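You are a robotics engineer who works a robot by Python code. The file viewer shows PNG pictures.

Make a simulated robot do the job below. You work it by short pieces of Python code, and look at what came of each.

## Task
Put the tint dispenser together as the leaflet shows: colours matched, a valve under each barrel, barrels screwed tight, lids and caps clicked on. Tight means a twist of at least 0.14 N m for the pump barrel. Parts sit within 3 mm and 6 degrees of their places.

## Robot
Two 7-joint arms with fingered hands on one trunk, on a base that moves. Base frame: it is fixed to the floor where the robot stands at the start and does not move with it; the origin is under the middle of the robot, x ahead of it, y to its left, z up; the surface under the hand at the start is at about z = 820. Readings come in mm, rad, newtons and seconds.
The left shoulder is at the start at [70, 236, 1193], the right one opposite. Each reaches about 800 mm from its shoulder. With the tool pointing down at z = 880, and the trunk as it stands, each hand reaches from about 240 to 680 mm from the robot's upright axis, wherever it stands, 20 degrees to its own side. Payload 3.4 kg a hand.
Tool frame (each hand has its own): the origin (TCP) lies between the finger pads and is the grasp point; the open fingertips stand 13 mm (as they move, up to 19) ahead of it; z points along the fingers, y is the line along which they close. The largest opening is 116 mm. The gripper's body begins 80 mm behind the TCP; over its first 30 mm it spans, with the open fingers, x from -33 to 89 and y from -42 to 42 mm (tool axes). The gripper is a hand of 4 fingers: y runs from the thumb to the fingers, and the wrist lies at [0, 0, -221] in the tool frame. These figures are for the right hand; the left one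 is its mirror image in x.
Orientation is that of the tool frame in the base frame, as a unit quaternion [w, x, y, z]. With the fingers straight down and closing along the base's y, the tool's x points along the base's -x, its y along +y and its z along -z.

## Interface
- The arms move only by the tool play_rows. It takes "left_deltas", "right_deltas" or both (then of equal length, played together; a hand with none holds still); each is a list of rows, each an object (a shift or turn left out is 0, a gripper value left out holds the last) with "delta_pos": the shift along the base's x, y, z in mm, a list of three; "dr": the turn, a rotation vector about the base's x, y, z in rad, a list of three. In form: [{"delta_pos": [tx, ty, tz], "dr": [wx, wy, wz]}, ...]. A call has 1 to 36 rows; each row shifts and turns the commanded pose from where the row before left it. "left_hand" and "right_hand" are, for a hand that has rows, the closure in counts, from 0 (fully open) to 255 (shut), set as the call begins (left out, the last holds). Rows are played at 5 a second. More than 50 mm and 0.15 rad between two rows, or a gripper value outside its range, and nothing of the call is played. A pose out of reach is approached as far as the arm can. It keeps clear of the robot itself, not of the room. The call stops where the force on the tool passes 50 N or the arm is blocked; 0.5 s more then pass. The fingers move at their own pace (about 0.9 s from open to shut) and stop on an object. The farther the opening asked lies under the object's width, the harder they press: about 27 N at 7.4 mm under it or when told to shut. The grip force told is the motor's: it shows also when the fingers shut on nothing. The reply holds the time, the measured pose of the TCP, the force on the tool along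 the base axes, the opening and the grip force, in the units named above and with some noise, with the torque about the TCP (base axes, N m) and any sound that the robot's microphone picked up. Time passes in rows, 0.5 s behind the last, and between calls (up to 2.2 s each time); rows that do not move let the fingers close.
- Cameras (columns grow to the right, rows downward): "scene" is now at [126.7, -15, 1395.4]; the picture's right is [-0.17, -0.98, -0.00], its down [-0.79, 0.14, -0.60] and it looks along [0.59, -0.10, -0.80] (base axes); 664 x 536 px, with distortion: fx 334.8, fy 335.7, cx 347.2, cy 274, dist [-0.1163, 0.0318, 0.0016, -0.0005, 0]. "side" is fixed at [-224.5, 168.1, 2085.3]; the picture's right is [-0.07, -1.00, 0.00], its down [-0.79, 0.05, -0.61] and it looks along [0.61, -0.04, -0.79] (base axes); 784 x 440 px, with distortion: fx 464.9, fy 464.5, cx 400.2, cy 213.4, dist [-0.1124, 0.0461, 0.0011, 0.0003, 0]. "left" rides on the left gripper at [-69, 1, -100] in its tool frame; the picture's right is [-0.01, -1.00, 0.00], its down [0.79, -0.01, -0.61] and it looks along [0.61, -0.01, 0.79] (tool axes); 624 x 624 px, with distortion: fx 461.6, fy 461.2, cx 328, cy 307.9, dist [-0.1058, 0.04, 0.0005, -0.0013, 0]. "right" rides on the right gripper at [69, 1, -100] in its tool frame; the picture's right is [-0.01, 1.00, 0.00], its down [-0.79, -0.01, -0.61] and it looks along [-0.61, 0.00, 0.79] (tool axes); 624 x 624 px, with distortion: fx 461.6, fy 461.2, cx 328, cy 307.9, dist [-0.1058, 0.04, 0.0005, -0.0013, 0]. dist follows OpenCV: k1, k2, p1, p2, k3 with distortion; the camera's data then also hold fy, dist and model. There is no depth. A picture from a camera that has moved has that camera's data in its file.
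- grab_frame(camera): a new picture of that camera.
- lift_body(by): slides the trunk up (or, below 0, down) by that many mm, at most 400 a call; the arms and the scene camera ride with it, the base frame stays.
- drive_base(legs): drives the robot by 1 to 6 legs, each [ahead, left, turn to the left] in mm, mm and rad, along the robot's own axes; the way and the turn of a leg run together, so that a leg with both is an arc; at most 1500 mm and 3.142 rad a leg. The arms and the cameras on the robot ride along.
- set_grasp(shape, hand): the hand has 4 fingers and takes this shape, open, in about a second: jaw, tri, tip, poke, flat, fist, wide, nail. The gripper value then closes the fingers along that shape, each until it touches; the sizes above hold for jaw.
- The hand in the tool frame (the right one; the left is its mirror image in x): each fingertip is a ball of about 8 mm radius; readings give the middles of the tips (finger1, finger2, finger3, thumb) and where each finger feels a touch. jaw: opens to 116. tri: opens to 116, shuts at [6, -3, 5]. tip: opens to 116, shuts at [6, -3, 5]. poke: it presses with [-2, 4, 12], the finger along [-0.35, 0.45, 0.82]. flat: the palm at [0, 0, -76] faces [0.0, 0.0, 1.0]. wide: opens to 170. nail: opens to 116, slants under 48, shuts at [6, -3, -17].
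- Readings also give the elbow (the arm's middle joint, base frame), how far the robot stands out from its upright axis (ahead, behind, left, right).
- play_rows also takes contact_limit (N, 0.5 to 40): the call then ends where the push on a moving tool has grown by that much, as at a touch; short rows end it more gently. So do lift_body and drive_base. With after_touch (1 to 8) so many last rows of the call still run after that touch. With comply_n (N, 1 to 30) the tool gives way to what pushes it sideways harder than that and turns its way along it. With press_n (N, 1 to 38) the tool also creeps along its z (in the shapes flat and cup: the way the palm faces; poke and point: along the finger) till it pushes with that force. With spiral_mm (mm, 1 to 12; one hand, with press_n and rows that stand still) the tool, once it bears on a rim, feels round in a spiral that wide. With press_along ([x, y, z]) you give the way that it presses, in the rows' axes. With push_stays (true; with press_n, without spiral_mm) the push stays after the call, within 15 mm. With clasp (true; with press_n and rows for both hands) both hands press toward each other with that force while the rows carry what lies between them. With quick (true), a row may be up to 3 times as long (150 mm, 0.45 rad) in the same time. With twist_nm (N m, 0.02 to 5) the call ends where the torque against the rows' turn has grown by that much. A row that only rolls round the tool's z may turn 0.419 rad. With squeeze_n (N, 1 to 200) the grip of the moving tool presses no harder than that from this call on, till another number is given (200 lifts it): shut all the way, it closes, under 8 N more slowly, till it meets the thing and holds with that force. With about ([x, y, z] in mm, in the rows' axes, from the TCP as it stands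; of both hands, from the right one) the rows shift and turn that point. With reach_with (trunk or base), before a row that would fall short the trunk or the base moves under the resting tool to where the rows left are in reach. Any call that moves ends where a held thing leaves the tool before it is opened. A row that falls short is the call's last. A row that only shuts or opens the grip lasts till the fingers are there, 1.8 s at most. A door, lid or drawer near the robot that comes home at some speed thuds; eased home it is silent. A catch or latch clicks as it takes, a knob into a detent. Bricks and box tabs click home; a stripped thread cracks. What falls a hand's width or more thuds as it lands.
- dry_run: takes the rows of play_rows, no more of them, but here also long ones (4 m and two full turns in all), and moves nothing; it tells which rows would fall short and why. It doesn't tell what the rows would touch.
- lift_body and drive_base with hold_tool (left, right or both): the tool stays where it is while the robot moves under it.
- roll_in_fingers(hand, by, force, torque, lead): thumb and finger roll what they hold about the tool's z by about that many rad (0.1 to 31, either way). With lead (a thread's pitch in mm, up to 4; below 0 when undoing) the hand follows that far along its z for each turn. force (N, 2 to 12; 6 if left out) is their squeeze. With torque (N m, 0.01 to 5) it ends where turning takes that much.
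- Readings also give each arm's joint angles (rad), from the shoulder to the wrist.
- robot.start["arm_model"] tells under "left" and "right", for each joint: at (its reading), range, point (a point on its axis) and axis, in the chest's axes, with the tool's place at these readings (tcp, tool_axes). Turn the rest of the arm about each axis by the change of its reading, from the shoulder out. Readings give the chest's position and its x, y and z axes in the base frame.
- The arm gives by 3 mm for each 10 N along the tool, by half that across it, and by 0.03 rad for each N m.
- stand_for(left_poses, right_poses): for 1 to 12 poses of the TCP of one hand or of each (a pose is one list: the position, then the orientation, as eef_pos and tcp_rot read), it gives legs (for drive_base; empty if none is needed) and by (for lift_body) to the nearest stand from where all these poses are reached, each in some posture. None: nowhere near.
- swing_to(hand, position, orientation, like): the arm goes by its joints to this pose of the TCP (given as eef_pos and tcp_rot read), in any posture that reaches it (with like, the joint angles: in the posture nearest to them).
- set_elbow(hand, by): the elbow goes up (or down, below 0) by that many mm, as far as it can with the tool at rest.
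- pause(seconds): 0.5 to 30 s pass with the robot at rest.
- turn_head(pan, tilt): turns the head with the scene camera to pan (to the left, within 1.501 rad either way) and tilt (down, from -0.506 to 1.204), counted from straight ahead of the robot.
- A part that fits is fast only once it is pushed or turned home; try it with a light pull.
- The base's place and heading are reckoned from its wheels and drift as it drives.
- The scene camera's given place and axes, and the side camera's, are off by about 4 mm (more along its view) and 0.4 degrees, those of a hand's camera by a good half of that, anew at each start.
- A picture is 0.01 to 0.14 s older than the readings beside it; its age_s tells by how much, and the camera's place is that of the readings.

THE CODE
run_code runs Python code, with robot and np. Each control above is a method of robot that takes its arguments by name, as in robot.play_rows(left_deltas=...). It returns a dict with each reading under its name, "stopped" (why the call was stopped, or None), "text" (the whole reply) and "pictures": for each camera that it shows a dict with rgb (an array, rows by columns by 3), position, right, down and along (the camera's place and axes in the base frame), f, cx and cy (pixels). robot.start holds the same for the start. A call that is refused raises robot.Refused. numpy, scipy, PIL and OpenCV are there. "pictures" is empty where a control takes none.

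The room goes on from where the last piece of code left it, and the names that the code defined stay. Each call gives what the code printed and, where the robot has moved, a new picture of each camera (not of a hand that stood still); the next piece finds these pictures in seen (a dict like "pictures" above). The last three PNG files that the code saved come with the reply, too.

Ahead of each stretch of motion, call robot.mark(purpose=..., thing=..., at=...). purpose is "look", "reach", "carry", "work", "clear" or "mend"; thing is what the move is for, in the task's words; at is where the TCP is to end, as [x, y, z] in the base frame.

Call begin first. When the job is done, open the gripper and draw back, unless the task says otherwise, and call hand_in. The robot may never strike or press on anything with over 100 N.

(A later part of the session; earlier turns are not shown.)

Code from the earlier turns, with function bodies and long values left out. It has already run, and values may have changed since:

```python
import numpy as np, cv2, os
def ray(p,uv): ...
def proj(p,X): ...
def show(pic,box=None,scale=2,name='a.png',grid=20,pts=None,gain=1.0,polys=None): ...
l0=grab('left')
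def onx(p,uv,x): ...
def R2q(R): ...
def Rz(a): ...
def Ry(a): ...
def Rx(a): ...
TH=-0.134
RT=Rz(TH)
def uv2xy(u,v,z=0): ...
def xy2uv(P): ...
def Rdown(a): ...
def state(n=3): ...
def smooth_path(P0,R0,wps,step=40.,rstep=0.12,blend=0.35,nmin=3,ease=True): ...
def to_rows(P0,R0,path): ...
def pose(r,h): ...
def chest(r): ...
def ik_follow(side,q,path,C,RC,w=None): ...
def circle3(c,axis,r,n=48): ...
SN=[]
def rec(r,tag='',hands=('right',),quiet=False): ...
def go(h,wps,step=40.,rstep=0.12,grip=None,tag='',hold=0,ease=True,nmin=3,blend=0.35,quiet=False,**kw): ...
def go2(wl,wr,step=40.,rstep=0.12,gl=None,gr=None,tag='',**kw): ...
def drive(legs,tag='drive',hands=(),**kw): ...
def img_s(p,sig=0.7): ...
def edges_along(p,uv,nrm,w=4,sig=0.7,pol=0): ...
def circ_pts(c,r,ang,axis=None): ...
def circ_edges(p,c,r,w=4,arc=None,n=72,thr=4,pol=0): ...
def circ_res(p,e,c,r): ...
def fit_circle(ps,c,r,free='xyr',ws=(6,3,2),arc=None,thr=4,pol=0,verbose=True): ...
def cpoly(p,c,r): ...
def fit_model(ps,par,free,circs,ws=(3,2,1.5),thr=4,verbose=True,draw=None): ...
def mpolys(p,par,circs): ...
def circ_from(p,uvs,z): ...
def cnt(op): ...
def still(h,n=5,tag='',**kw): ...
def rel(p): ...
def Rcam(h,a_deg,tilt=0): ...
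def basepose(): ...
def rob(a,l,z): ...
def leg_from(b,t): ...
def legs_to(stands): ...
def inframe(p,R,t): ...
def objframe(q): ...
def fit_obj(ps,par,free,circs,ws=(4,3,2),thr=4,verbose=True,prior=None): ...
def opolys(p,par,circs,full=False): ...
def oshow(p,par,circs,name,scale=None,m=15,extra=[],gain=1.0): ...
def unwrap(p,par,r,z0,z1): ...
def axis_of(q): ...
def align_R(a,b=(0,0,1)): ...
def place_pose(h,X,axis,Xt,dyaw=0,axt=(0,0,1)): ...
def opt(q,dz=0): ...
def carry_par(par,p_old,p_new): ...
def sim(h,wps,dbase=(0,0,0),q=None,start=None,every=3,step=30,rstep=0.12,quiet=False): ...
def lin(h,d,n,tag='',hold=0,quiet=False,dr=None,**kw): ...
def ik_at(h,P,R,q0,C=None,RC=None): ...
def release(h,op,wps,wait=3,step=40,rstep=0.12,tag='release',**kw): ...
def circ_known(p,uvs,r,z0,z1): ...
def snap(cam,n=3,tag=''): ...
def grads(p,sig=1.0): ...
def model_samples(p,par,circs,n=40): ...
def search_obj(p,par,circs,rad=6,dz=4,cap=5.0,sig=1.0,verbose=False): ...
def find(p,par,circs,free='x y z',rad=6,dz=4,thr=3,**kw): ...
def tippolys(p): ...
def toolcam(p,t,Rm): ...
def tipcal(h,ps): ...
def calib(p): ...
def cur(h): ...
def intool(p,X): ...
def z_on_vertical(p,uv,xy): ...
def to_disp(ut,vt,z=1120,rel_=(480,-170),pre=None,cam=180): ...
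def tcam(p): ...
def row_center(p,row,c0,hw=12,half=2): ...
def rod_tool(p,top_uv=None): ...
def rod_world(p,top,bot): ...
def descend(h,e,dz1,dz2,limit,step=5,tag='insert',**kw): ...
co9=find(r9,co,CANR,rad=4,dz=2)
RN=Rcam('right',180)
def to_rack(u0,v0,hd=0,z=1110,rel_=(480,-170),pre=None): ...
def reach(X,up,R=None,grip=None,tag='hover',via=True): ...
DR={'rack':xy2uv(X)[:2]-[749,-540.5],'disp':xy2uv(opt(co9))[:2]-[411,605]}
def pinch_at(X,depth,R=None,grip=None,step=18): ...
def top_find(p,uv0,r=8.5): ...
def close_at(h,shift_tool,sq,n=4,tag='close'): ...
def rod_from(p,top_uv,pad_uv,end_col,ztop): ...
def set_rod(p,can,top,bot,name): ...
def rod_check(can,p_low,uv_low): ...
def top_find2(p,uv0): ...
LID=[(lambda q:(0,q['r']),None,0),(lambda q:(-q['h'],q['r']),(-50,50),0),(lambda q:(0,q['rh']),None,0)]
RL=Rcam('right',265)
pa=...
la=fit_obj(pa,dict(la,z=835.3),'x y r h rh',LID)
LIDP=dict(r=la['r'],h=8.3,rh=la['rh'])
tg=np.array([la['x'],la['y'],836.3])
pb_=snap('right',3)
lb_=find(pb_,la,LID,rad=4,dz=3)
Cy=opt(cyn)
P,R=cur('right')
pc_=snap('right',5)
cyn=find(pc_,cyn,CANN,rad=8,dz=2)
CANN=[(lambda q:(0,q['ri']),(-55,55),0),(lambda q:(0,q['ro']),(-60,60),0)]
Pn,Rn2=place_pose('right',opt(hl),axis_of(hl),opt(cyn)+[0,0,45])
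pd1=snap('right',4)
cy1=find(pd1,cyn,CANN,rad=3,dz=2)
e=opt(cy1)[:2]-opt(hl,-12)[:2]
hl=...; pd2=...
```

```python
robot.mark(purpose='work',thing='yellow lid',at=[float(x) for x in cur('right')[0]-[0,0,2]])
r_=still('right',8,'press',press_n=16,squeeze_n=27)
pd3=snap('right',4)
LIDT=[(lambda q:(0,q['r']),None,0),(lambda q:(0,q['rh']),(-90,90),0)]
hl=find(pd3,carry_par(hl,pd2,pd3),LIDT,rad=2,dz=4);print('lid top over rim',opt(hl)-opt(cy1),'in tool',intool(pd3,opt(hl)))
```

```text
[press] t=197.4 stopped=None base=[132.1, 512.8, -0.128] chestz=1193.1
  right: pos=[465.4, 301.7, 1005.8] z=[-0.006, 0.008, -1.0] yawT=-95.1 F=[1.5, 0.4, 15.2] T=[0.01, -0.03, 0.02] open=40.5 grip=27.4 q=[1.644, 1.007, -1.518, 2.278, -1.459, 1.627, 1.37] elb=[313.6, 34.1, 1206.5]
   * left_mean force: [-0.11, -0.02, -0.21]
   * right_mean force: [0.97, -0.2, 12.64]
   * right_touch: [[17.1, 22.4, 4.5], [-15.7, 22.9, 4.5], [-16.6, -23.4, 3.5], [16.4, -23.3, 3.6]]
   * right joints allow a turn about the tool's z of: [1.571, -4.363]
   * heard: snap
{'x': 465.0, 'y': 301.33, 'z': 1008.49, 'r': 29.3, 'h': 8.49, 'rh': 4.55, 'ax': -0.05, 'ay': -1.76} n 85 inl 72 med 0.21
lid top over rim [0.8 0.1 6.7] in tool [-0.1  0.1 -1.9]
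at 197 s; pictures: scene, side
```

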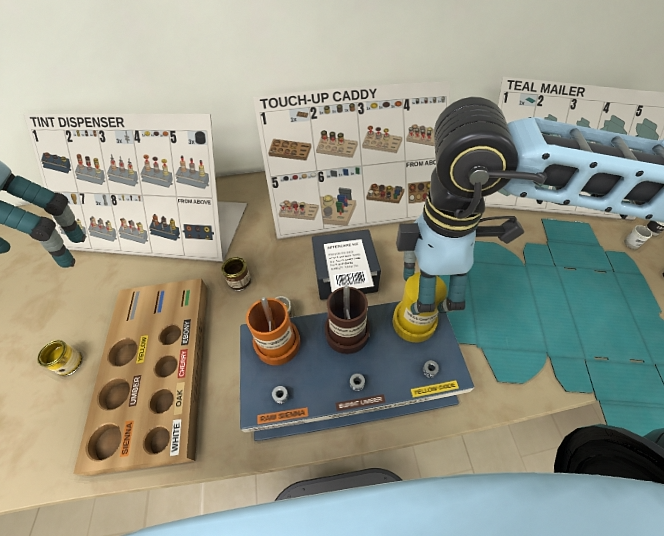

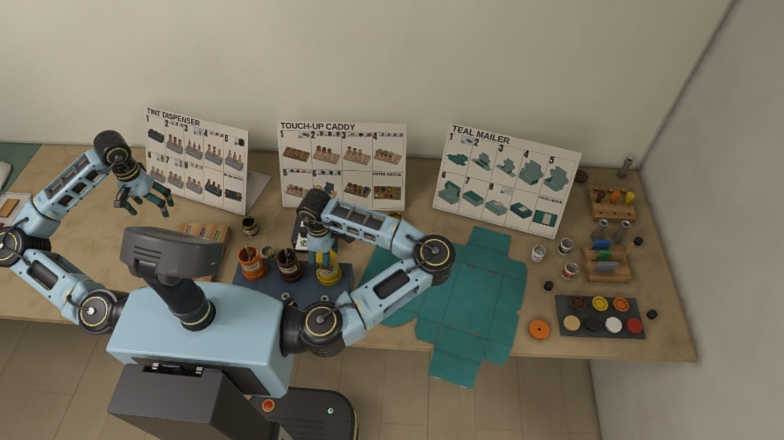

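```python
P,R=cur('right');DR['disp']=xy2uv(opt(cy1))[:2]-[411,385];print(DR)
robot.mark(purpose='clear',thing='yellow lid',at=[float(x) for x in rob(430,-220,1075)])
release('right',68,[(P+[0,0,55],R),(rob(430,-220,1075),Rcam('right',180))],wait=2,step=40,rstep=0.14)
pe=snap('right',4)
Lo=uv2xy(320+10,-230-26,835.3)
robot.mark(purpose='reach',thing='orange lid',at=[float(x) for x in Lo])
drive(legs_to([(330-430,-256+220,0)]))
go('right',[(Lo+[0,0,110],RN),(Lo+[0,0,62],RN)],step=40,tag='hover')
pa=snap('right',4)
la=find(pa,dict(x=Lo[0],y=Lo[1],z=835.3,**LIDP),LID,rad=22,dz=2);print(xy2uv(opt(la)))
```

```text
{'rack': array([ 13.1, -23.7]), 'disp': array([  8.8, -24.4])}
[release] t=202.8 stopped=None base=[132.1, 512.8, -0.128] chestz=1191.4
  right: pos=[531.0, 240.5, 1069.9] z=[-0.004, 0.002, -1.0] yawT=179.9 F=[0.3, 0.3, 0.0] T=[0.0, 0.01, -0.01] open=66.9 grip=0.1 q=[1.784, 1.007, -1.501, 1.958, -1.367, 1.758, 2.55] elb=[308.5, 36.5, 1229.7]
   * right joints allow a turn about the tool's z of: [0.349, -5.585]
[drive] t=206.6 stopped=None base=[-101.4, -22.8, -0.136] chestz=1192.4
[hover] t=208.6 stopped=None base=[-101.4, -22.8, -0.136] chestz=1194.1
  right: pos=[293.1, -297.5, 895.6] z=[-0.0, -0.002, -1.0] yawT=180.0 F=[-0.4, 0.5, -0.4] T=[-0.03, -0.01, -0.04] open=66.9 grip=0.0 q=[1.463, 1.002, -1.688, 1.969, -1.71, 1.403, 2.55] elb=[70.9, -501.7, 1175.1]
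   * right joints allow a turn about the tool's z of: [0.349, -5.411]
{'x': 288.24, 'y': -296.9, 'z': 835.23, 'r': 29.3, 'h': 8.3, 'rh': 4.55} n 140 inl 134 med 0.13
[ 325.3 -255.7  835.2]
at 209 s; pictures: scene, right, left, side
```

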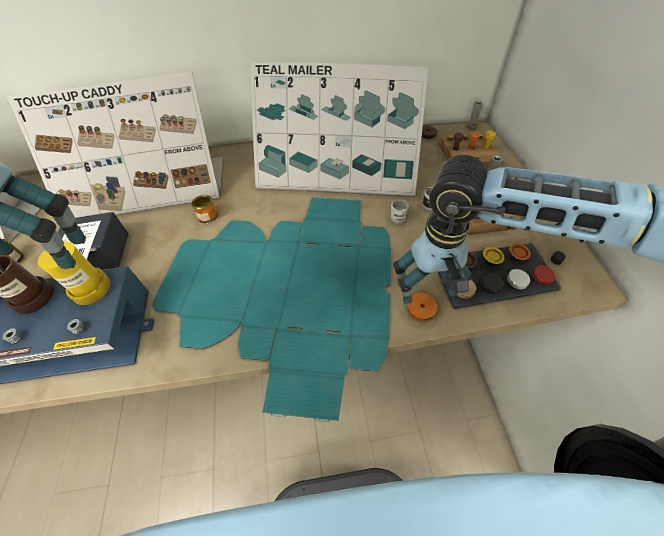

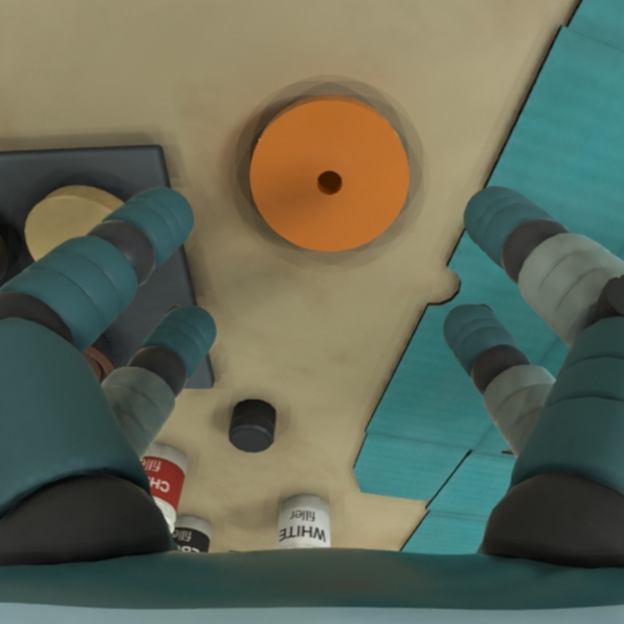

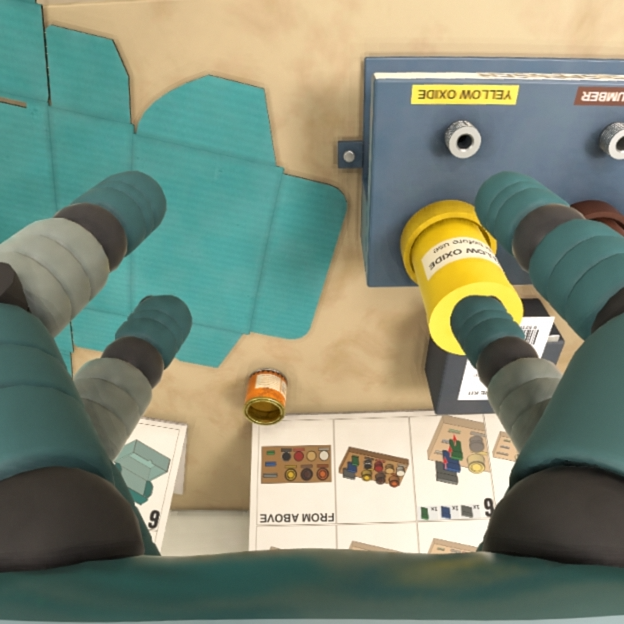

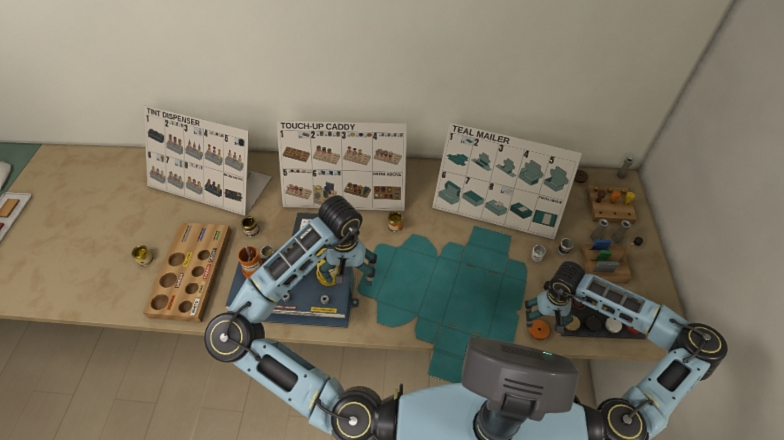

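```python
def pick_lid(la,R,name):
    tg=np.array([la['x'],la['y'],836.3])
    robot.mark(purpose='reach',thing=name,at=[float(x) for x in tg])
    go('right',[(tg+[0,0,25],R),(tg,R)],step=18,tag='down',quiet=True)
    p=snap('right',3);l=find(p,la,LID,rad=4,dz=3,thr=2);t=intool(p,opt(l));print('lid in tool',t)
    if abs(t[0])>2.5 or abs(t[1])>3 or abs(t[2]+0.5)>2.0: return None,p
    still('right',4,'close',right_hand=255,squeeze_n=15);return l,p
lb_,pb_=pick_lid(la,RN,'orange lid')
if lb_ is not None:
    ut=411+DR['disp'][0];vt=605+DR['disp'][1]-4
    robot.mark(purpose='carry',thing='orange lid',at=[float(x) for x in uv2xy(ut,vt,1008)])
    P,R=cur('right')
    go('right',[(P+[0,0,60],R),(rob(470,-200,1085),RN)],step=45,tag='lift',quiet=True)
    drive(legs_to([(ut+28-470,vt+200,0)]),hands=('right',))
    pc_=snap('right',5)
    hl=find(pc_,dict(carry_par(lb_,pb_,pc_),ax=0,ay=0),LID,'x y z ax ay',rad=4,dz=3);print('lid in tool',intool(pc_,opt(hl)))
    X0=uv2xy(ut,vt,1001)
    CANW=[(lambda q:(0,q['ri']),(-110,110),0),(lambda q:(0,q['ro']),(-110,110),0)]
    con=find(pc_,dict(co9,x=X0[0],y=X0[1],z=1001),CANW,rad=20,dz=2)
    show(pc_,(220,20,440,240),4,'a.png',grid=10,polys=opolys(pc_,hl,LID)+opolys(pc_,con,CANW),pts=proj(pc_,opt(con)+uv2xy(9.5,-1,26.7)))
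```

```text
{'x': 288.15, 'y': -296.74, 'z': 836.33, 'r': 29.3, 'h': 8.3, 'rh': 4.55} n 142 inl 136 med 0.24
lid in tool [-0.  -1.1  0.2]
[close] t=212.1 stopped=None base=[-101.4, -22.8, -0.136] chestz=1194.1
  right: pos=[288.8, -295.7, 836.4] z=[0.0, 0.006, -1.0] yawT=180.1 F=[-0.2, -0.4, 0.0] T=[0.05, 0.03, -0.01] open=39.6 grip=15.1 q=[1.346, 0.97, -1.737, 1.915, -1.817, 1.281, 2.557] elb=[76.6, -497.4, 1148.1]
   * left_mean force: [0.05, 0.11, 0.01]
   * right_mean force: [0.04, -0.15, 0.01]
   * right_touch: [[15.9, 24.1, 4.2], [-16.8, 24.2, 5.1], [-16.6, -22.4, 4.6], [16.0, -22.2, 4.3]]
   * right joints allow a turn about the tool's z of: [0.349, -5.585]
[drive] t=219.1 stopped=None base=[78.3, 777.0, -0.133] chestz=1193.6
  right: pos=[521.6, 514.6, 1084.6] z=[0.002, -0.002, -1.0] yawT=180.0 F=[0.1, 0.2, -0.3] T=[0.01, -0.04, 0.02] open=39.5 grip=14.9 q=[1.778, 0.84, -1.482, 1.744, -1.395, 1.782, 2.498] elb=[292.0, 326.7, 1236.2]
   * right_touch: [[16.2, 24.1, 4.0], [-15.6, 23.7, 5.8], [-16.7, -22.4, 5.1], [16.2, -21.7, 2.7]]
{'x': 522.57, 'y': 515.79, 'z': 1084.19, 'r': 29.3, 'h': 8.3, 'rh': 4.55, 'ax': 0.72, 'ay': 0.59} n 129 inl 114 med 0.38
lid in tool [-0.7  0.8  0. ]
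{'x': 490.9, 'y': 519.44, 'z': 1000.28, 'ri': 25.0, 'ro': 28.0, 'h': 88.0} n 85 inl 82 med 0.22
at 219 s; pictures: scene, right, left, side, a.png
```

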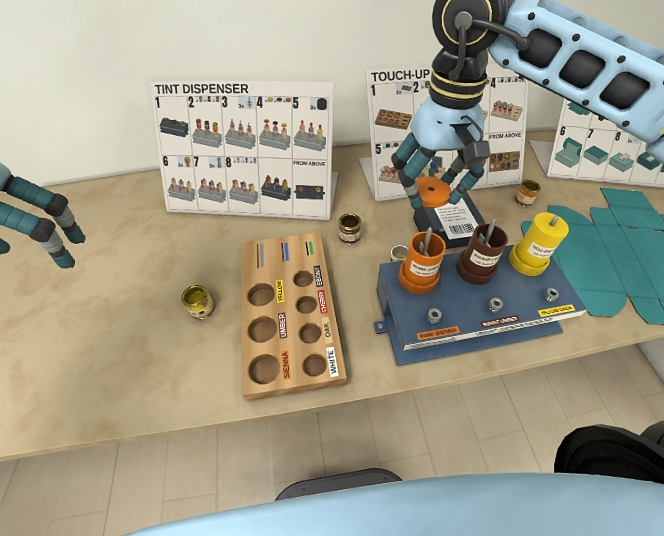

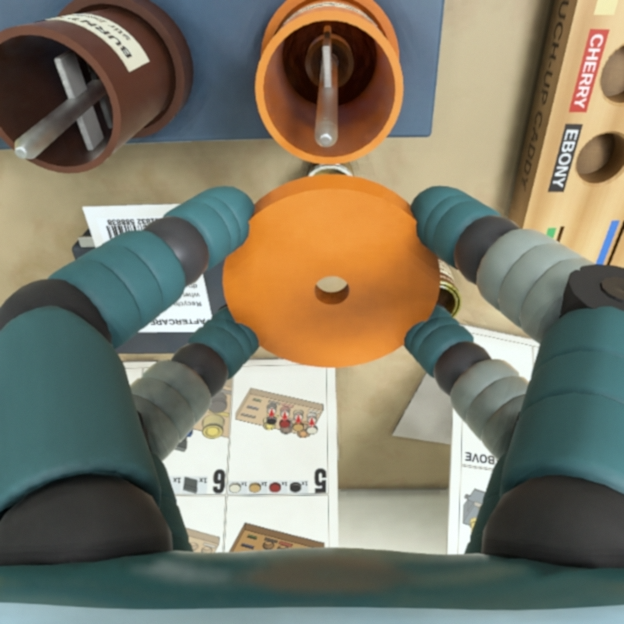

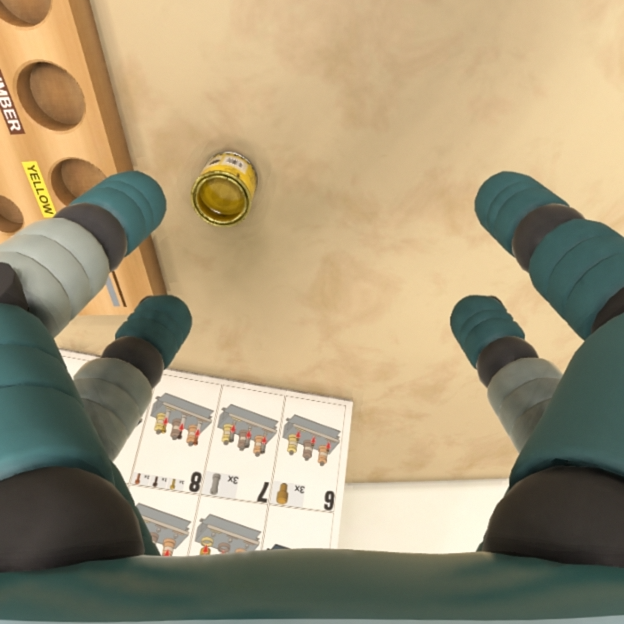

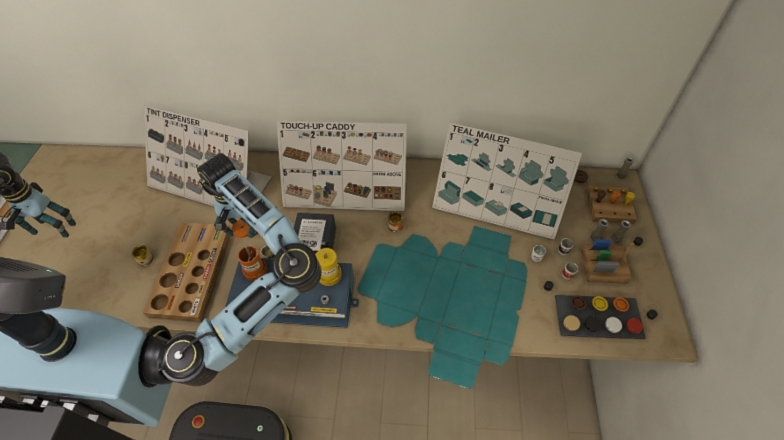

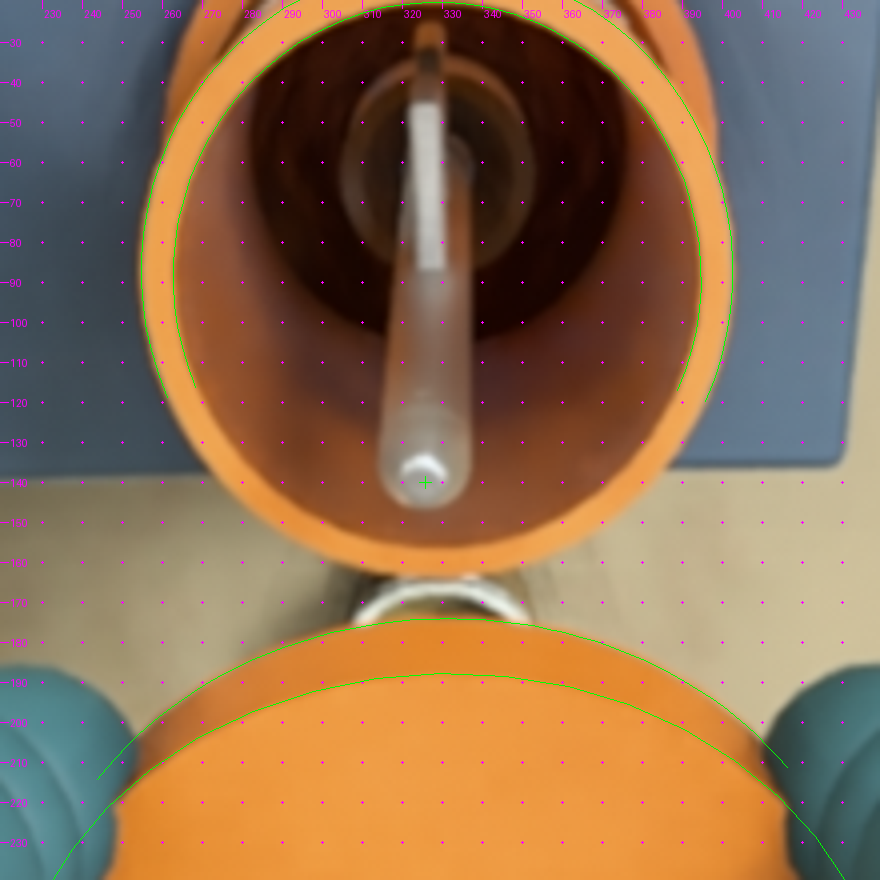

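```python
def thread_lid(hl,p0,can,lean,thr=3):
    Pn,Rn2=place_pose('right',opt(hl),axis_of(hl),opt(can)+uv2xy(lean[0],lean[1],45))
    go('right',[(Pn+[0,0,14],Rn2),(Pn,Rn2)],step=15,tag='over rod',quiet=True)
    p1=snap('right',4)
    hl=fit_obj(p1,carry_par(hl,p0,p1),'x y z ax ay',LID,ws=(3,2),thr=thr)
    can=find(p1,can,CANN,rad=4,dz=2,thr=thr)
    e=(opt(can)+uv2xy(lean[0]-0.3,lean[1],0))[:2]-opt(hl,-8)[:2];print('err',e,'height',hl['z']-can['z'])
    if np.linalg.norm(e)>3: return hl,can,None
    descend('right',e,3,hl['z']-can['z']-3-23,3,step=3,tag='thread')
    p2=snap('right',4)
    hl=find(p2,carry_par(hl,p1,p2),LIDT,rad=2,dz=2,thr=thr);can=find(p2,can,CANN,rad=3,dz=2,thr=thr);print('lid rel',xy2uv(opt(hl)-opt(can)))
    return hl,can,p2
hl,con,p2=thread_lid(hl,pc_,con,(9.5,-1))
```

```text
{'x': 499.98, 'y': 518.76, 'z': 1047.27, 'r': 29.3, 'h': 8.3, 'rh': 4.55, 'ax': 0.21, 'ay': 0.35} n 133 inl 96 med 0.31
{'x': 490.54, 'y': 520.07, 'z': 1002.87, 'ri': 25.0, 'ro': 28.0, 'h': 88.0} n 91 inl 87 med 0.23
err [-0.4 -0.9] height 44.3987641762202
[thread] t=222.8 stopped=None base=[78.3, 777.0, -0.133] chestz=1193.3
  right: pos=[497.9, 517.8, 1024.5] z=[0.012, 0.003, -1.0] yawT=180.1 F=[-0.1, -0.2, -1.0] T=[-0.01, -0.03, 0.0] open=39.5 grip=15.1 q=[1.676, 0.939, -1.524, 1.92, -1.478, 1.662, 2.555] elb=[272.2, 308.9, 1212.7]
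   * right_touch: [[14.9, 23.5, 4.1], [-16.3, 24.0, 5.2], [-16.0, -23.5, 4.2], [15.4, -22.1, 3.9]]
   * right joints allow a turn about the tool's z of: [0.349, -5.411]
{'x': 499.74, 'y': 518.27, 'z': 1025.19, 'r': 29.3, 'h': 8.3, 'rh': 4.55, 'ax': -0.57, 'ay': 0.39} n 92 inl 88 med 0.24
{'x': 490.42, 'y': 520.13, 'z': 1001.98, 'ri': 25.0, 'ro': 28.0, 'h': 88.0} n 82 inl 78 med 0.17
lid rel [ 9.5 -0.6 23.2]
at 223 s; pictures: scene, right, side
```

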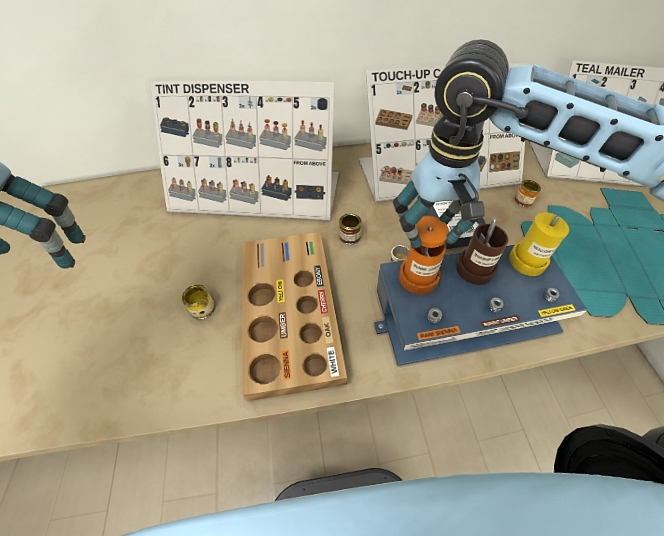

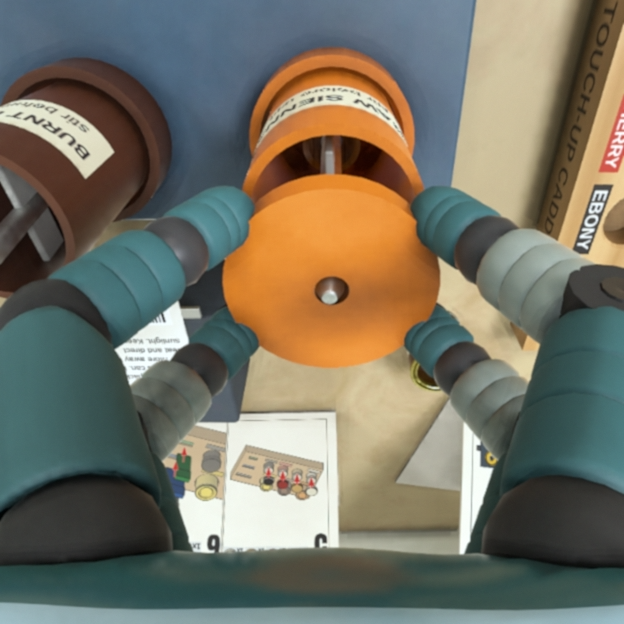

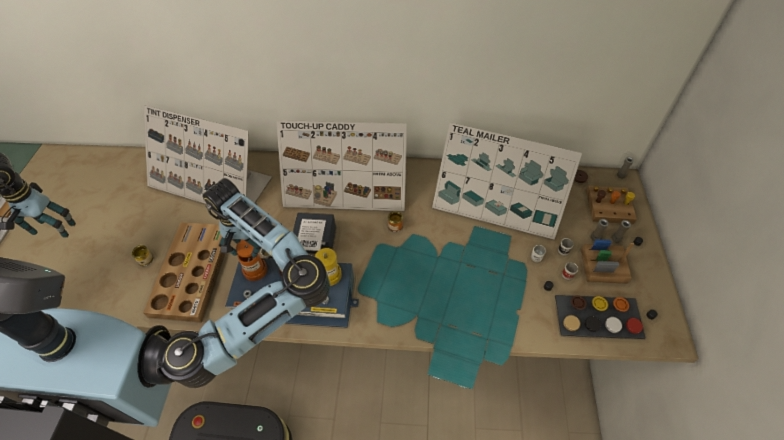

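```python
def seat_lid(hl,p2,can,name,thr=3):
    e=opt(can)[:2]-opt(hl)[:2]
    lin('right',[e[0],e[1],-4],4,'centre',quiet=True)
    p3=snap('right',3)
    hl=find(p3,carry_par(hl,p2,p3),LIDT,rad=2,dz=2,thr=thr,verbose=False);can=find(p3,can,CANN,rad=3,dz=2,thr=thr,verbose=False)
    e=opt(can)[:2]-opt(hl)[:2];print('err',e,'h',hl['z']-can['z'])
    if np.linalg.norm(e)>2.5: return hl,can,None
    descend('right',e,2,hl['z']-can['z']-2-5,5,step=3)
    p4=snap('right',3);hl=find(p4,carry_par(hl,p3,p4),LIDT,rad=2,dz=3,thr=thr,verbose=False);d=opt(hl)-opt(can);print('lid rel',d)
    if d[2]>11.5: return hl,can,None
    robot.mark(purpose='work',thing=name,at=[float(x) for x in cur('right')[0]-[0,0,2]])
    still('right',8,'press',press_n=16,squeeze_n=27)
    p5=snap('right',3);hl=find(p5,carry_par(hl,p4,p5),LIDT,rad=2,dz=3,thr=thr,verbose=False);print('lid rel',opt(hl)-opt(can))
    return hl,can,p5
hl,con,p5=seat_lid(hl,p2,con,'orange lid')
DR['disp']=xy2uv(opt(con))[:2]-[411,605];print(DR)
```

```text
err [0.  0.2] h 20.172904500814866
[insert] t=226.2 stopped=stopped in row 7 (right hand): the force on the tool changed by as much as was asked; the commanded pose now lies on the row's line, as far along as the tool got base=[78.3, 777.0, -0.133] chestz=1193.2
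  right: pos=[490.2, 519.2, 1010.8] z=[0.012, 0.003, -1.0] yawT=180.1 F=[0.0, -0.1, 2.0] T=[0.03, 0.02, -0.02] open=40.1 grip=15.4 q=[1.646, 0.962, -1.536, 1.967, -1.504, 1.632, 2.576] elb=[268.5, 306.0, 1206.7]
   * right_touch: [[15.3, 22.1, 4.4], [-16.2, 24.5, 4.5], [-16.0, -22.8, 4.3], [15.7, -21.3, 3.8]]
   * right joints allow a turn about the tool's z of: [0.349, -5.585]
   * stopped in row 7 (right hand): the force on the tool changed by as much as was asked; the commanded pose now lies on the row's line, as far along as the tool got
lid rel [0.  1.  9.2]
[press] t=228.0 stopped=None base=[78.3, 777.0, -0.133] chestz=1193.6
  right: pos=[490.4, 518.7, 1007.0] z=[0.016, 0.003, -1.0] yawT=180.0 F=[1.1, -1.0, 16.1] T=[0.04, 0.04, -0.02] open=39.8 grip=27.7 q=[1.639, 0.962, -1.536, 1.963, -1.511, 1.625, 2.573] elb=[269.9, 304.7, 1205.2]
   * left_mean force: [0.02, 0.06, -0.04]
   * right_mean force: [0.42, -0.56, 11.49]
   * right_touch: [[16.7, 22.3, 3.6], [-16.3, 24.7, 4.7], [-16.8, -23.0, 3.6], [17.4, -22.0, 4.5]]
   * right joints allow a turn about the tool's z of: [0.349, -5.585]
   * heard: snap
lid rel [0.7 0.3 7.1]
{'rack': array([ 13.1, -23.7]), 'disp': array([  6. , -25.1])}
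at 228 s; pictures: scene, right, side
```

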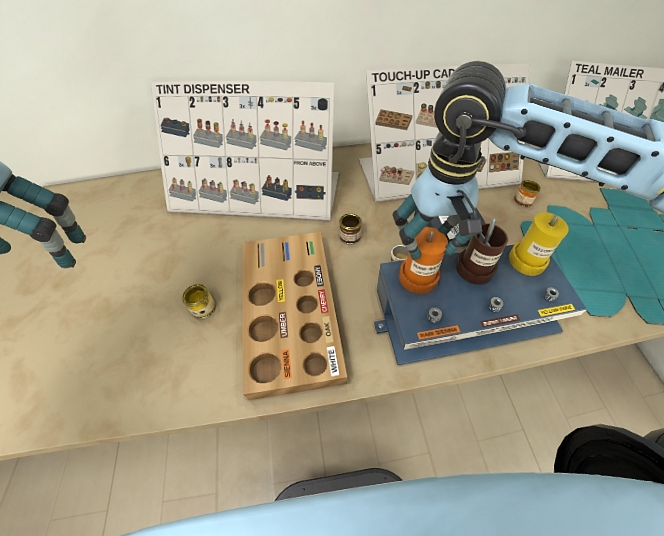

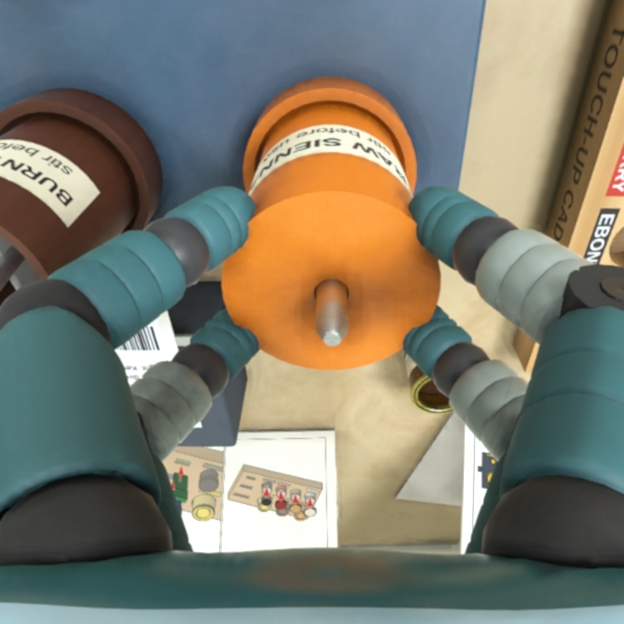

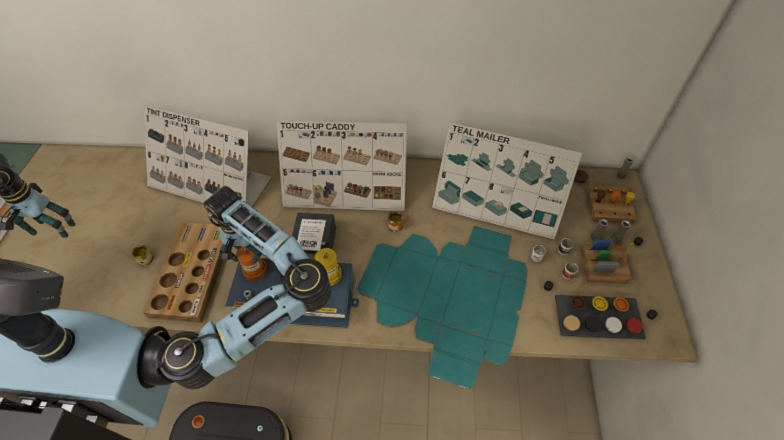

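```python
def sim_at(h,stand,relstart,Rrel,wps,q0,dz=0,every=4,step=35):
    u,v,hd=stand;B=uv2xy(u,v,0);RB=Rz(TH+hd);C=B+RB@[2.5,-2,0]+[0,0,1193+dz]
    P0=B+RB@np.array(relstart,float);R0=RB@RT.T@Rrel
    q=ik_follow(h,q0,[(P0,R0)]*5,C,RB)[-1][0]
    path=smooth_path(P0,R0,wps,step);o=ik_follow(h,q,path,C,RB)
    for i in list(range(0,len(o)-1,every))+[len(o)-1]:
        qq,pts,e=o[i];print(xy2uv(path[i][0]),np.round(qq,2).tolist(),'elbow',xy2uv(pts[3]),round(e,1))
    return o
P,R=cur('right');rel1=(450,-400,1080);Rr1=Rcam('right',160)
o=sim('right',[(P+[0,0,55],R),(rob(*rel1),Rr1)],every=50)
Lb=uv2xy(935,-452,836)
o=sim_at('right',(210,-230,0.6),rel1,Rr1,[(uv2xy(840,-440,1040),RN),(Lb+[0,0,110],RN),(Lb,RN)],o[-1][0])
```

```text
r [ 416.8  579.7 1016.5] [1.65, 0.96, -1.53, 1.95, -1.5, 1.64, 2.56] elbow [ 224.4  340.9 1210.5] 0.0
r [ 424.2  380.9 1080. ] [1.76, 1.3, -1.47, 1.68, -1.48, 1.84, 2.32] elbow [ 144.6  293.6 1217.2] 0.0
[ 809.7 -316.1 1077. ] [1.76, 1.31, -1.48, 1.68, -1.49, 1.84, 2.33] elbow [ 624.9 -543.8 1215.1] 0.0
[ 837.7 -424.9 1043.1] [1.72, 1.53, -1.51, 1.6, -1.56, 1.78, 2.21] elbow [ 587.6 -587.5 1201.7] 0.0
[ 920.6 -450.2  959.2] [1.57, 1.3, -1.62, 1.09, -1.55, 1.53, 1.96] elbow [ 629.3 -539.  1192.6] 0.0
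[ 935.  -452.   846.8] [1.32, 1.13, -1.67, 0.82, -1.42, 1.26, 1.84] elbow [ 647.4 -501.8 1156. ] 0.0
[ 935. -452.  836.] [1.29, 1.11, -1.67, 0.79, -1.41, 1.24, 1.83] elbow [ 648.6 -497.6 1151.2] 0.0
at 228 s; pictures: none, as the robot has not moved
```

```python
cands=[p for p in SN if p['cam']=='right' and abs(p['read']['t']-189.6)<0.3];pq=cands[0]
def to_robot(p):
    b=p['read']['robot x, y, heading'];return inframe(p,Rz(b[2]),np.array([b[0],b[1],0.]))
pr=to_robot(pq);l0r=to_robot(l0)
pl=[]
for x in [-50,-80]:
    a_=onx(l0r,(244,492),x);b_=onx(l0r,(265,340),x);c_=onx(l0r,(389,492),x);d_=onx(l0r,(373,342),x);pl.append(proj(pr,np.linspace(a_,b_,10)));pl.append(proj(pr,np.linspace(c_,d_,10)));print(x,a_,proj(pr,a_),proj(pr,c_))
show(pq,(500,0,624,230),5,'a.png',grid=20,polys=pl,gain=1.6)
```

```text
-50 [-50.  103.1 894. ] [794.  362.4] [999.4 126. ]
-80 [-80.  108.9 876.4] [807.8 351.5] [1037.3  101.7]
at 228 s; pictures: a.png
```

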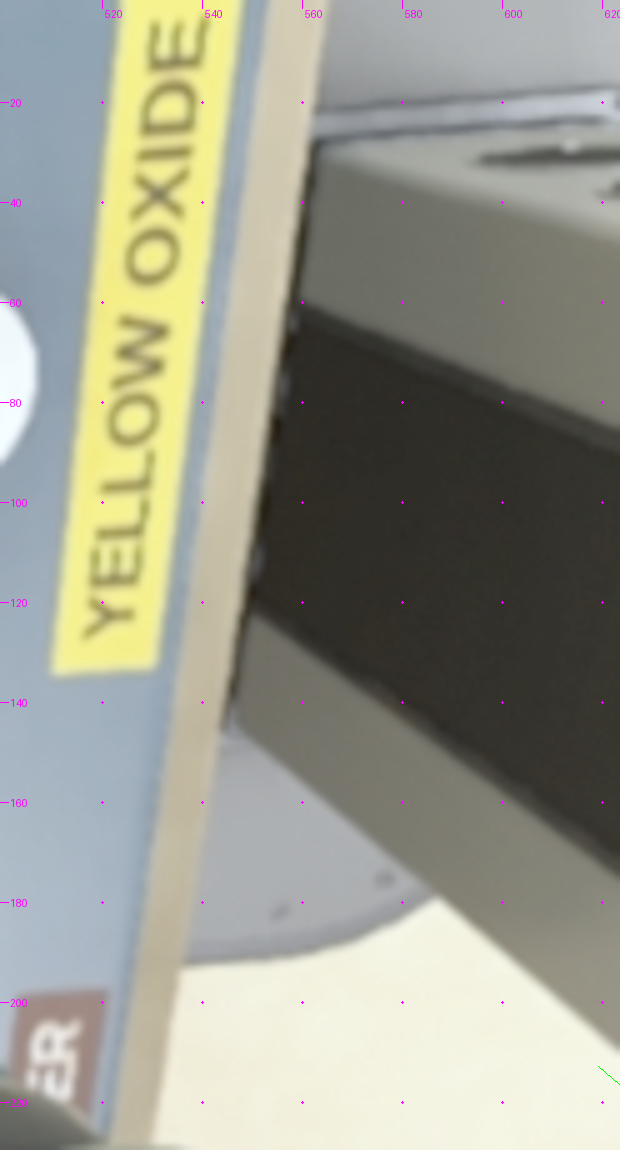

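```python
def tri2d(*obs):
    A=np.zeros((2,2));b=np.zeros(2)
    for p,uv in obs:
        r=ray(p,uv)[:2];r/=np.linalg.norm(r);M=np.eye(2)-np.outer(r,r);A+=M;b+=M@np.array(p['position'])[:2]
    return np.linalg.solve(A,b)
print('left edge',tri2d((l0r,(244,492)),(pr,(623,209))),tri2d((l0r,(265,340)),(pr,(590,181))))
print('right edge',tri2d((l0r,(389,492)),(pr,(623,47))),tri2d((l0r,(373,342)),(pr,(590,37))))
LEAF=np.array([[620,-303,864],[782,-346,1096],[872,52,1100],[707,89,866]],float)
def leaf_dist(X):
    a,b_,c_,d_=LEAF;s_,t_=np.meshgrid(np.linspace(-0.2,1,40),np.linspace(0,1,40))
    Q=(a+(b_-a)*s_[...,None])*(1-t_[...,None])+(d_+(c_-d_)*s_[...,None])*t_[...,None];return np.linalg.norm(Q.reshape(-1,3)-X,axis=1).min()
def arc_check(b0,b1,relp):
    leg=leg_from(np.array(b0,float),np.array(b1,float));o=[]
    for f in np.linspace(0.6,1,9):
        th=leg[2]*f;V=np.eye(2) if abs(th)<1e-6 else np.array([[np.sin(th),-(1-np.cos(th))],[1-np.cos(th),np.sin(th)]])/th
        B=np.array(b0[:2])+Rz(b0[2])[:2,:2]@V@np.array(leg[:2])*f;Rb_=Rz(b0[2]+th)
        H=np.r_[B,0]+Rb_@np.array(relp,float);FR=B+(Rb_@[-60,-108,0])[:2];FL=B+(Rb_@[-60,108,0])[:2]
        print(round(f,2),'base',B,'hand',H[:2],'leaf',round(leaf_dist(H)),'pillar',FR,FL)
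rel1=(440,-400,1080)
arc_check((-30,805,0),(245,-235,0.35),rel1)
P,R=cur('right');o=sim('right',[(P+[0,0,55],R),(rob(*rel1),Rr1)],quiet=True)
o=sim_at('right',(245,-235,0.35),rel1,Rr1,[(uv2xy(870,-455,1030),RN),(Lb+[0,0,110],RN),(Lb,RN)],o[-1][0])
```

```text
left edge [-57.2 104.5] [-65.  111.1]
right edge [-53.3 -99.9] [ -56.1 -100.4]
0.6 base [ 91.3 168.9] hand [ 605.1 -130.6] leaf 168 pillar [55.2 50.8] [ 10.2 262. ]
0.65 base [107.4 117.3] hand [ 626.3 -173.2] leaf 144 pillar [73.3 -1.5] [ 24.6 209. ]
0.7 base [124.4  66. ] hand [ 648.3 -215.4] leaf 119 pillar [ 92.4 -53.4] [ 40.  156.2]
0.75 base [142.3  15. ] hand [ 671.  -257.2] leaf 94 pillar [ 112.4 -104.9] [ 56.4 103.7]
0.8 base [161.1 -35.7] hand [ 694.5 -298.6] leaf 68 pillar [ 133.3 -156.1] [73.6 51.5]
0.85 base [180.8 -86.1] hand [ 718.7 -339.5] leaf 43 pillar [ 155.1 -206.9] [91.7 -0.4]
0.9 base [ 201.3 -136.1] hand [ 743.6 -380.1] leaf 45 pillar [ 177.7 -257.4] [110.8 -52. ]
0.95 base [ 222.7 -185.7] hand [ 769.2 -420.2] leaf 76 pillar [ 201.3 -307.4] [ 130.8 -103.2]
1.0 base [ 245. -235.] hand [ 795.5 -459.9] leaf 116 pillar [ 225.7 -357. ] [ 151.6 -154.1]
[ 804.9 -459.3 1073.7] [1.75, 1.3, -1.48, 1.69, -1.49, 1.83, 2.33] elbow [ 572.3 -639.2 1215. ] 0.0
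[ 898.3 -453.7  993.5] [1.61, 1.03, -1.56, 1.21, -1.57, 1.62, 2.1] elbow [ 622.3 -582.5 1200.5] 0.0
[ 935. -452.  870.] [1.38, 0.8, -1.6, 0.81, -1.55, 1.36, 1.92] elbow [ 646.5 -528.2 1153.5] 0.0
[ 935. -452.  836.] [1.31, 0.75, -1.6, 0.72, -1.54, 1.3, 1.89] elbow [ 647.9 -515.5 1137.9] 0.0
at 228 s; pictures: none, as the robot has not moved
```

```python
rel1=(540,-400,1080);dr=np.array([11,-26.])
arc_check((-30,805,0),(90,-130,0.03),rel1);arc_check((90,-130,0.03),(243,-235,0.35),rel1)
o=sim('right',[(P+[0,0,55],R),(rob(*rel1),Rr1)],every=50)
o=sim_at('right',(243,-235,0.35),rel1,Rr1,[(Lb+[0,0,110],RN),(Lb,RN)],o[-1][0])
```

```text
0.6 base [ 38.6 243.6] hand [ 585.7 -146.7] leaf 181 pillar [-19.4 134.5] [-23.3 350.5]
0.65 base [ 44.8 196.8] hand [ 592.5 -192.6] leaf 167 pillar [-13.1  87.7] [-17.3 303.6]
0.7 base [ 51.1 150.1] hand [ 599.3 -238.5] leaf 154 pillar [-6.7 40.9] [-11.2 256.8]
0.75 base [ 57.4 103.4] hand [ 606.2 -284.3] leaf 141 pillar [-0.2 -5.9] [ -5. 210.]
0.8 base [63.8 56.7] hand [ 613.2 -330.2] leaf 129 pillar [  6.4 -52.7] [  1.2 163.2]
0.85 base [70.2 10. ] hand [ 620.2 -376.1] leaf 132 pillar [ 13.  -99.5] [  7.5 116.4]
0.9 base [ 76.7 -36.7] hand [ 627.3 -421.9] leaf 148 pillar [  19.7 -146.2] [13.8 69.7]
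0.95 base [ 83.3 -83.3] hand [ 634.5 -467.8] leaf 175 pillar [  26.4 -193. ] [20.3 22.9]
1.0 base [  90. -130.] hand [ 641.8 -513.6] leaf 209 pillar [  33.3 -239.8] [ 26.8 -23.8]
0.6 base [ 177.8 -198.9] hand [ 792.6 -470.2] leaf 126 pillar [ 143.1 -317.5] [  95.5 -106.8]
0.65 base [ 185.7 -203.9] hand [ 804.8 -465.3] leaf 123 pillar [ 152.9 -323. ] [ 101.9 -113.1]
0.7 base [ 193.7 -208.7] hand [ 816.9 -460.2] leaf 120 pillar [ 162.7 -328.3] [ 108.5 -119.3]
0.75 base [ 201.7 -213.4] hand [ 828.8 -454.9] leaf 120 pillar [ 172.7 -333.5] [ 115.1 -125.3]
0.8 base [ 209.8 -218. ] hand [ 840.7 -449.4] leaf 120 pillar [ 182.7 -338.5] [ 121.8 -131.3]
0.85 base [ 218.  -222.5] hand [ 852.6 -443.7] leaf 122 pillar [ 192.9 -343.4] [ 128.6 -137.2]
0.9 base [ 226.3 -226.8] hand [ 864.3 -437.9] leaf 124 pillar [ 203.1 -348.1] [ 135.5 -142.9]
0.95 base [ 234.6 -231. ] hand [ 875.9 -431.8] leaf 128 pillar [ 213.3 -352.7] [ 142.5 -148.6]
1.0 base [ 243. -235.] hand [ 887.4 -425.6] leaf 133 pillar [ 223.7 -357. ] [ 149.6 -154.1]
r [ 416.8  579.7 1016.3] [1.65, 0.96, -1.53, 1.95, -1.5, 1.64, 2.56] elbow [ 224.4  340.9 1210.5] 0.0
r [ 514.2  381.  1080. ] [1.76, 0.97, -1.51, 1.2, -1.55, 1.81, 2.16] elbow [ 220.7  340.2 1229.9] 0.0
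[ 890.9 -427.5 1070.2] [1.74, 0.96, -1.52, 1.19, -1.55, 1.79, 2.15] elbow [ 627.7 -566.7 1226.3] 0.0
[ 928.8 -448.6  961.9] [1.55, 0.88, -1.57, 0.95, -1.57, 1.55, 1.99] elbow [ 640.2 -546.3 1189.7] 0.0
[ 935.  -452.   846.6] [1.33, 0.76, -1.59, 0.72, -1.55, 1.32, 1.89] elbow [ 646.5 -516.6 1142.1] 0.0
[ 935. -452.  836.] [1.31, 0.74, -1.59, 0.69, -1.54, 1.3, 1.87] elbow [ 646.9 -511.8 1137. ] 0.0
at 228 s; pictures: none, as the robot has not moved
```

```python
robot.mark(purpose='clear',thing='orange lid',at=[float(x) for x in rob(*rel1)])
release('right',68,[(P+[0,0,60],R),(rob(*rel1),Rr1)],wait=2,step=40)
Lb=uv2xy(935+dr[0],-452+dr[1],835.3)
robot.mark(purpose='reach',thing='brown lid',at=[float(x) for x in Lb])
drive(legs_to([(90+dr[0],-130+dr[1],0.03),(240+dr[0],-235+dr[1],0.35)]),hands=('right',))
pa=snap('right',4)
la=find(pa,dict(x=Lb[0],y=Lb[1],z=835.3,**LIDP),LID[:2],'x y',rad=25,thr=2);print(xy2uv(opt(la)))
oshow(pa,la,LID,'a.png',scale=3,m=60,gain=1.4)
```

```text
[release] t=233.8 stopped=None base=[78.3, 777.0, -0.133] chestz=1194.5
  right: pos=[560.3, 307.9, 1075.9] z=[-0.003, 0.003, -1.0] yawT=160.0 F=[0.6, 0.2, -0.3] T=[-0.03, -0.03, 0.01] open=67.1 grip=0.1 q=[1.728, 0.977, -1.468, 1.223, -1.564, 1.819, 2.171] elb=[263.8, 302.0, 1223.9]
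   * right joints allow a turn about the tool's z of: [0.698, -5.061]
[drive] t=240.9 stopped=None base=[213.5, -297.2, 0.216] chestz=1193.7
  right: pos=[824.9, -574.7, 1077.1] z=[-0.008, -0.001, -1.0] yawT=180.0 F=[-0.2, 0.5, 0.1] T=[-0.01, 0.0, 0.01] open=67.1 grip=0.1 q=[1.728, 0.972, -1.47, 1.22, -1.564, 1.822, 2.171] elb=[550.5, -681.6, 1223.4]
{'x': 874.51, 'y': -585.73, 'z': 835.3, 'r': 29.3, 'h': 8.3, 'rh': 4.55} n 74 inl 49 med 0.34
[ 944.9 -463.6  835.3]
at 241 s; pictures: scene, right, left, side, a.png
```

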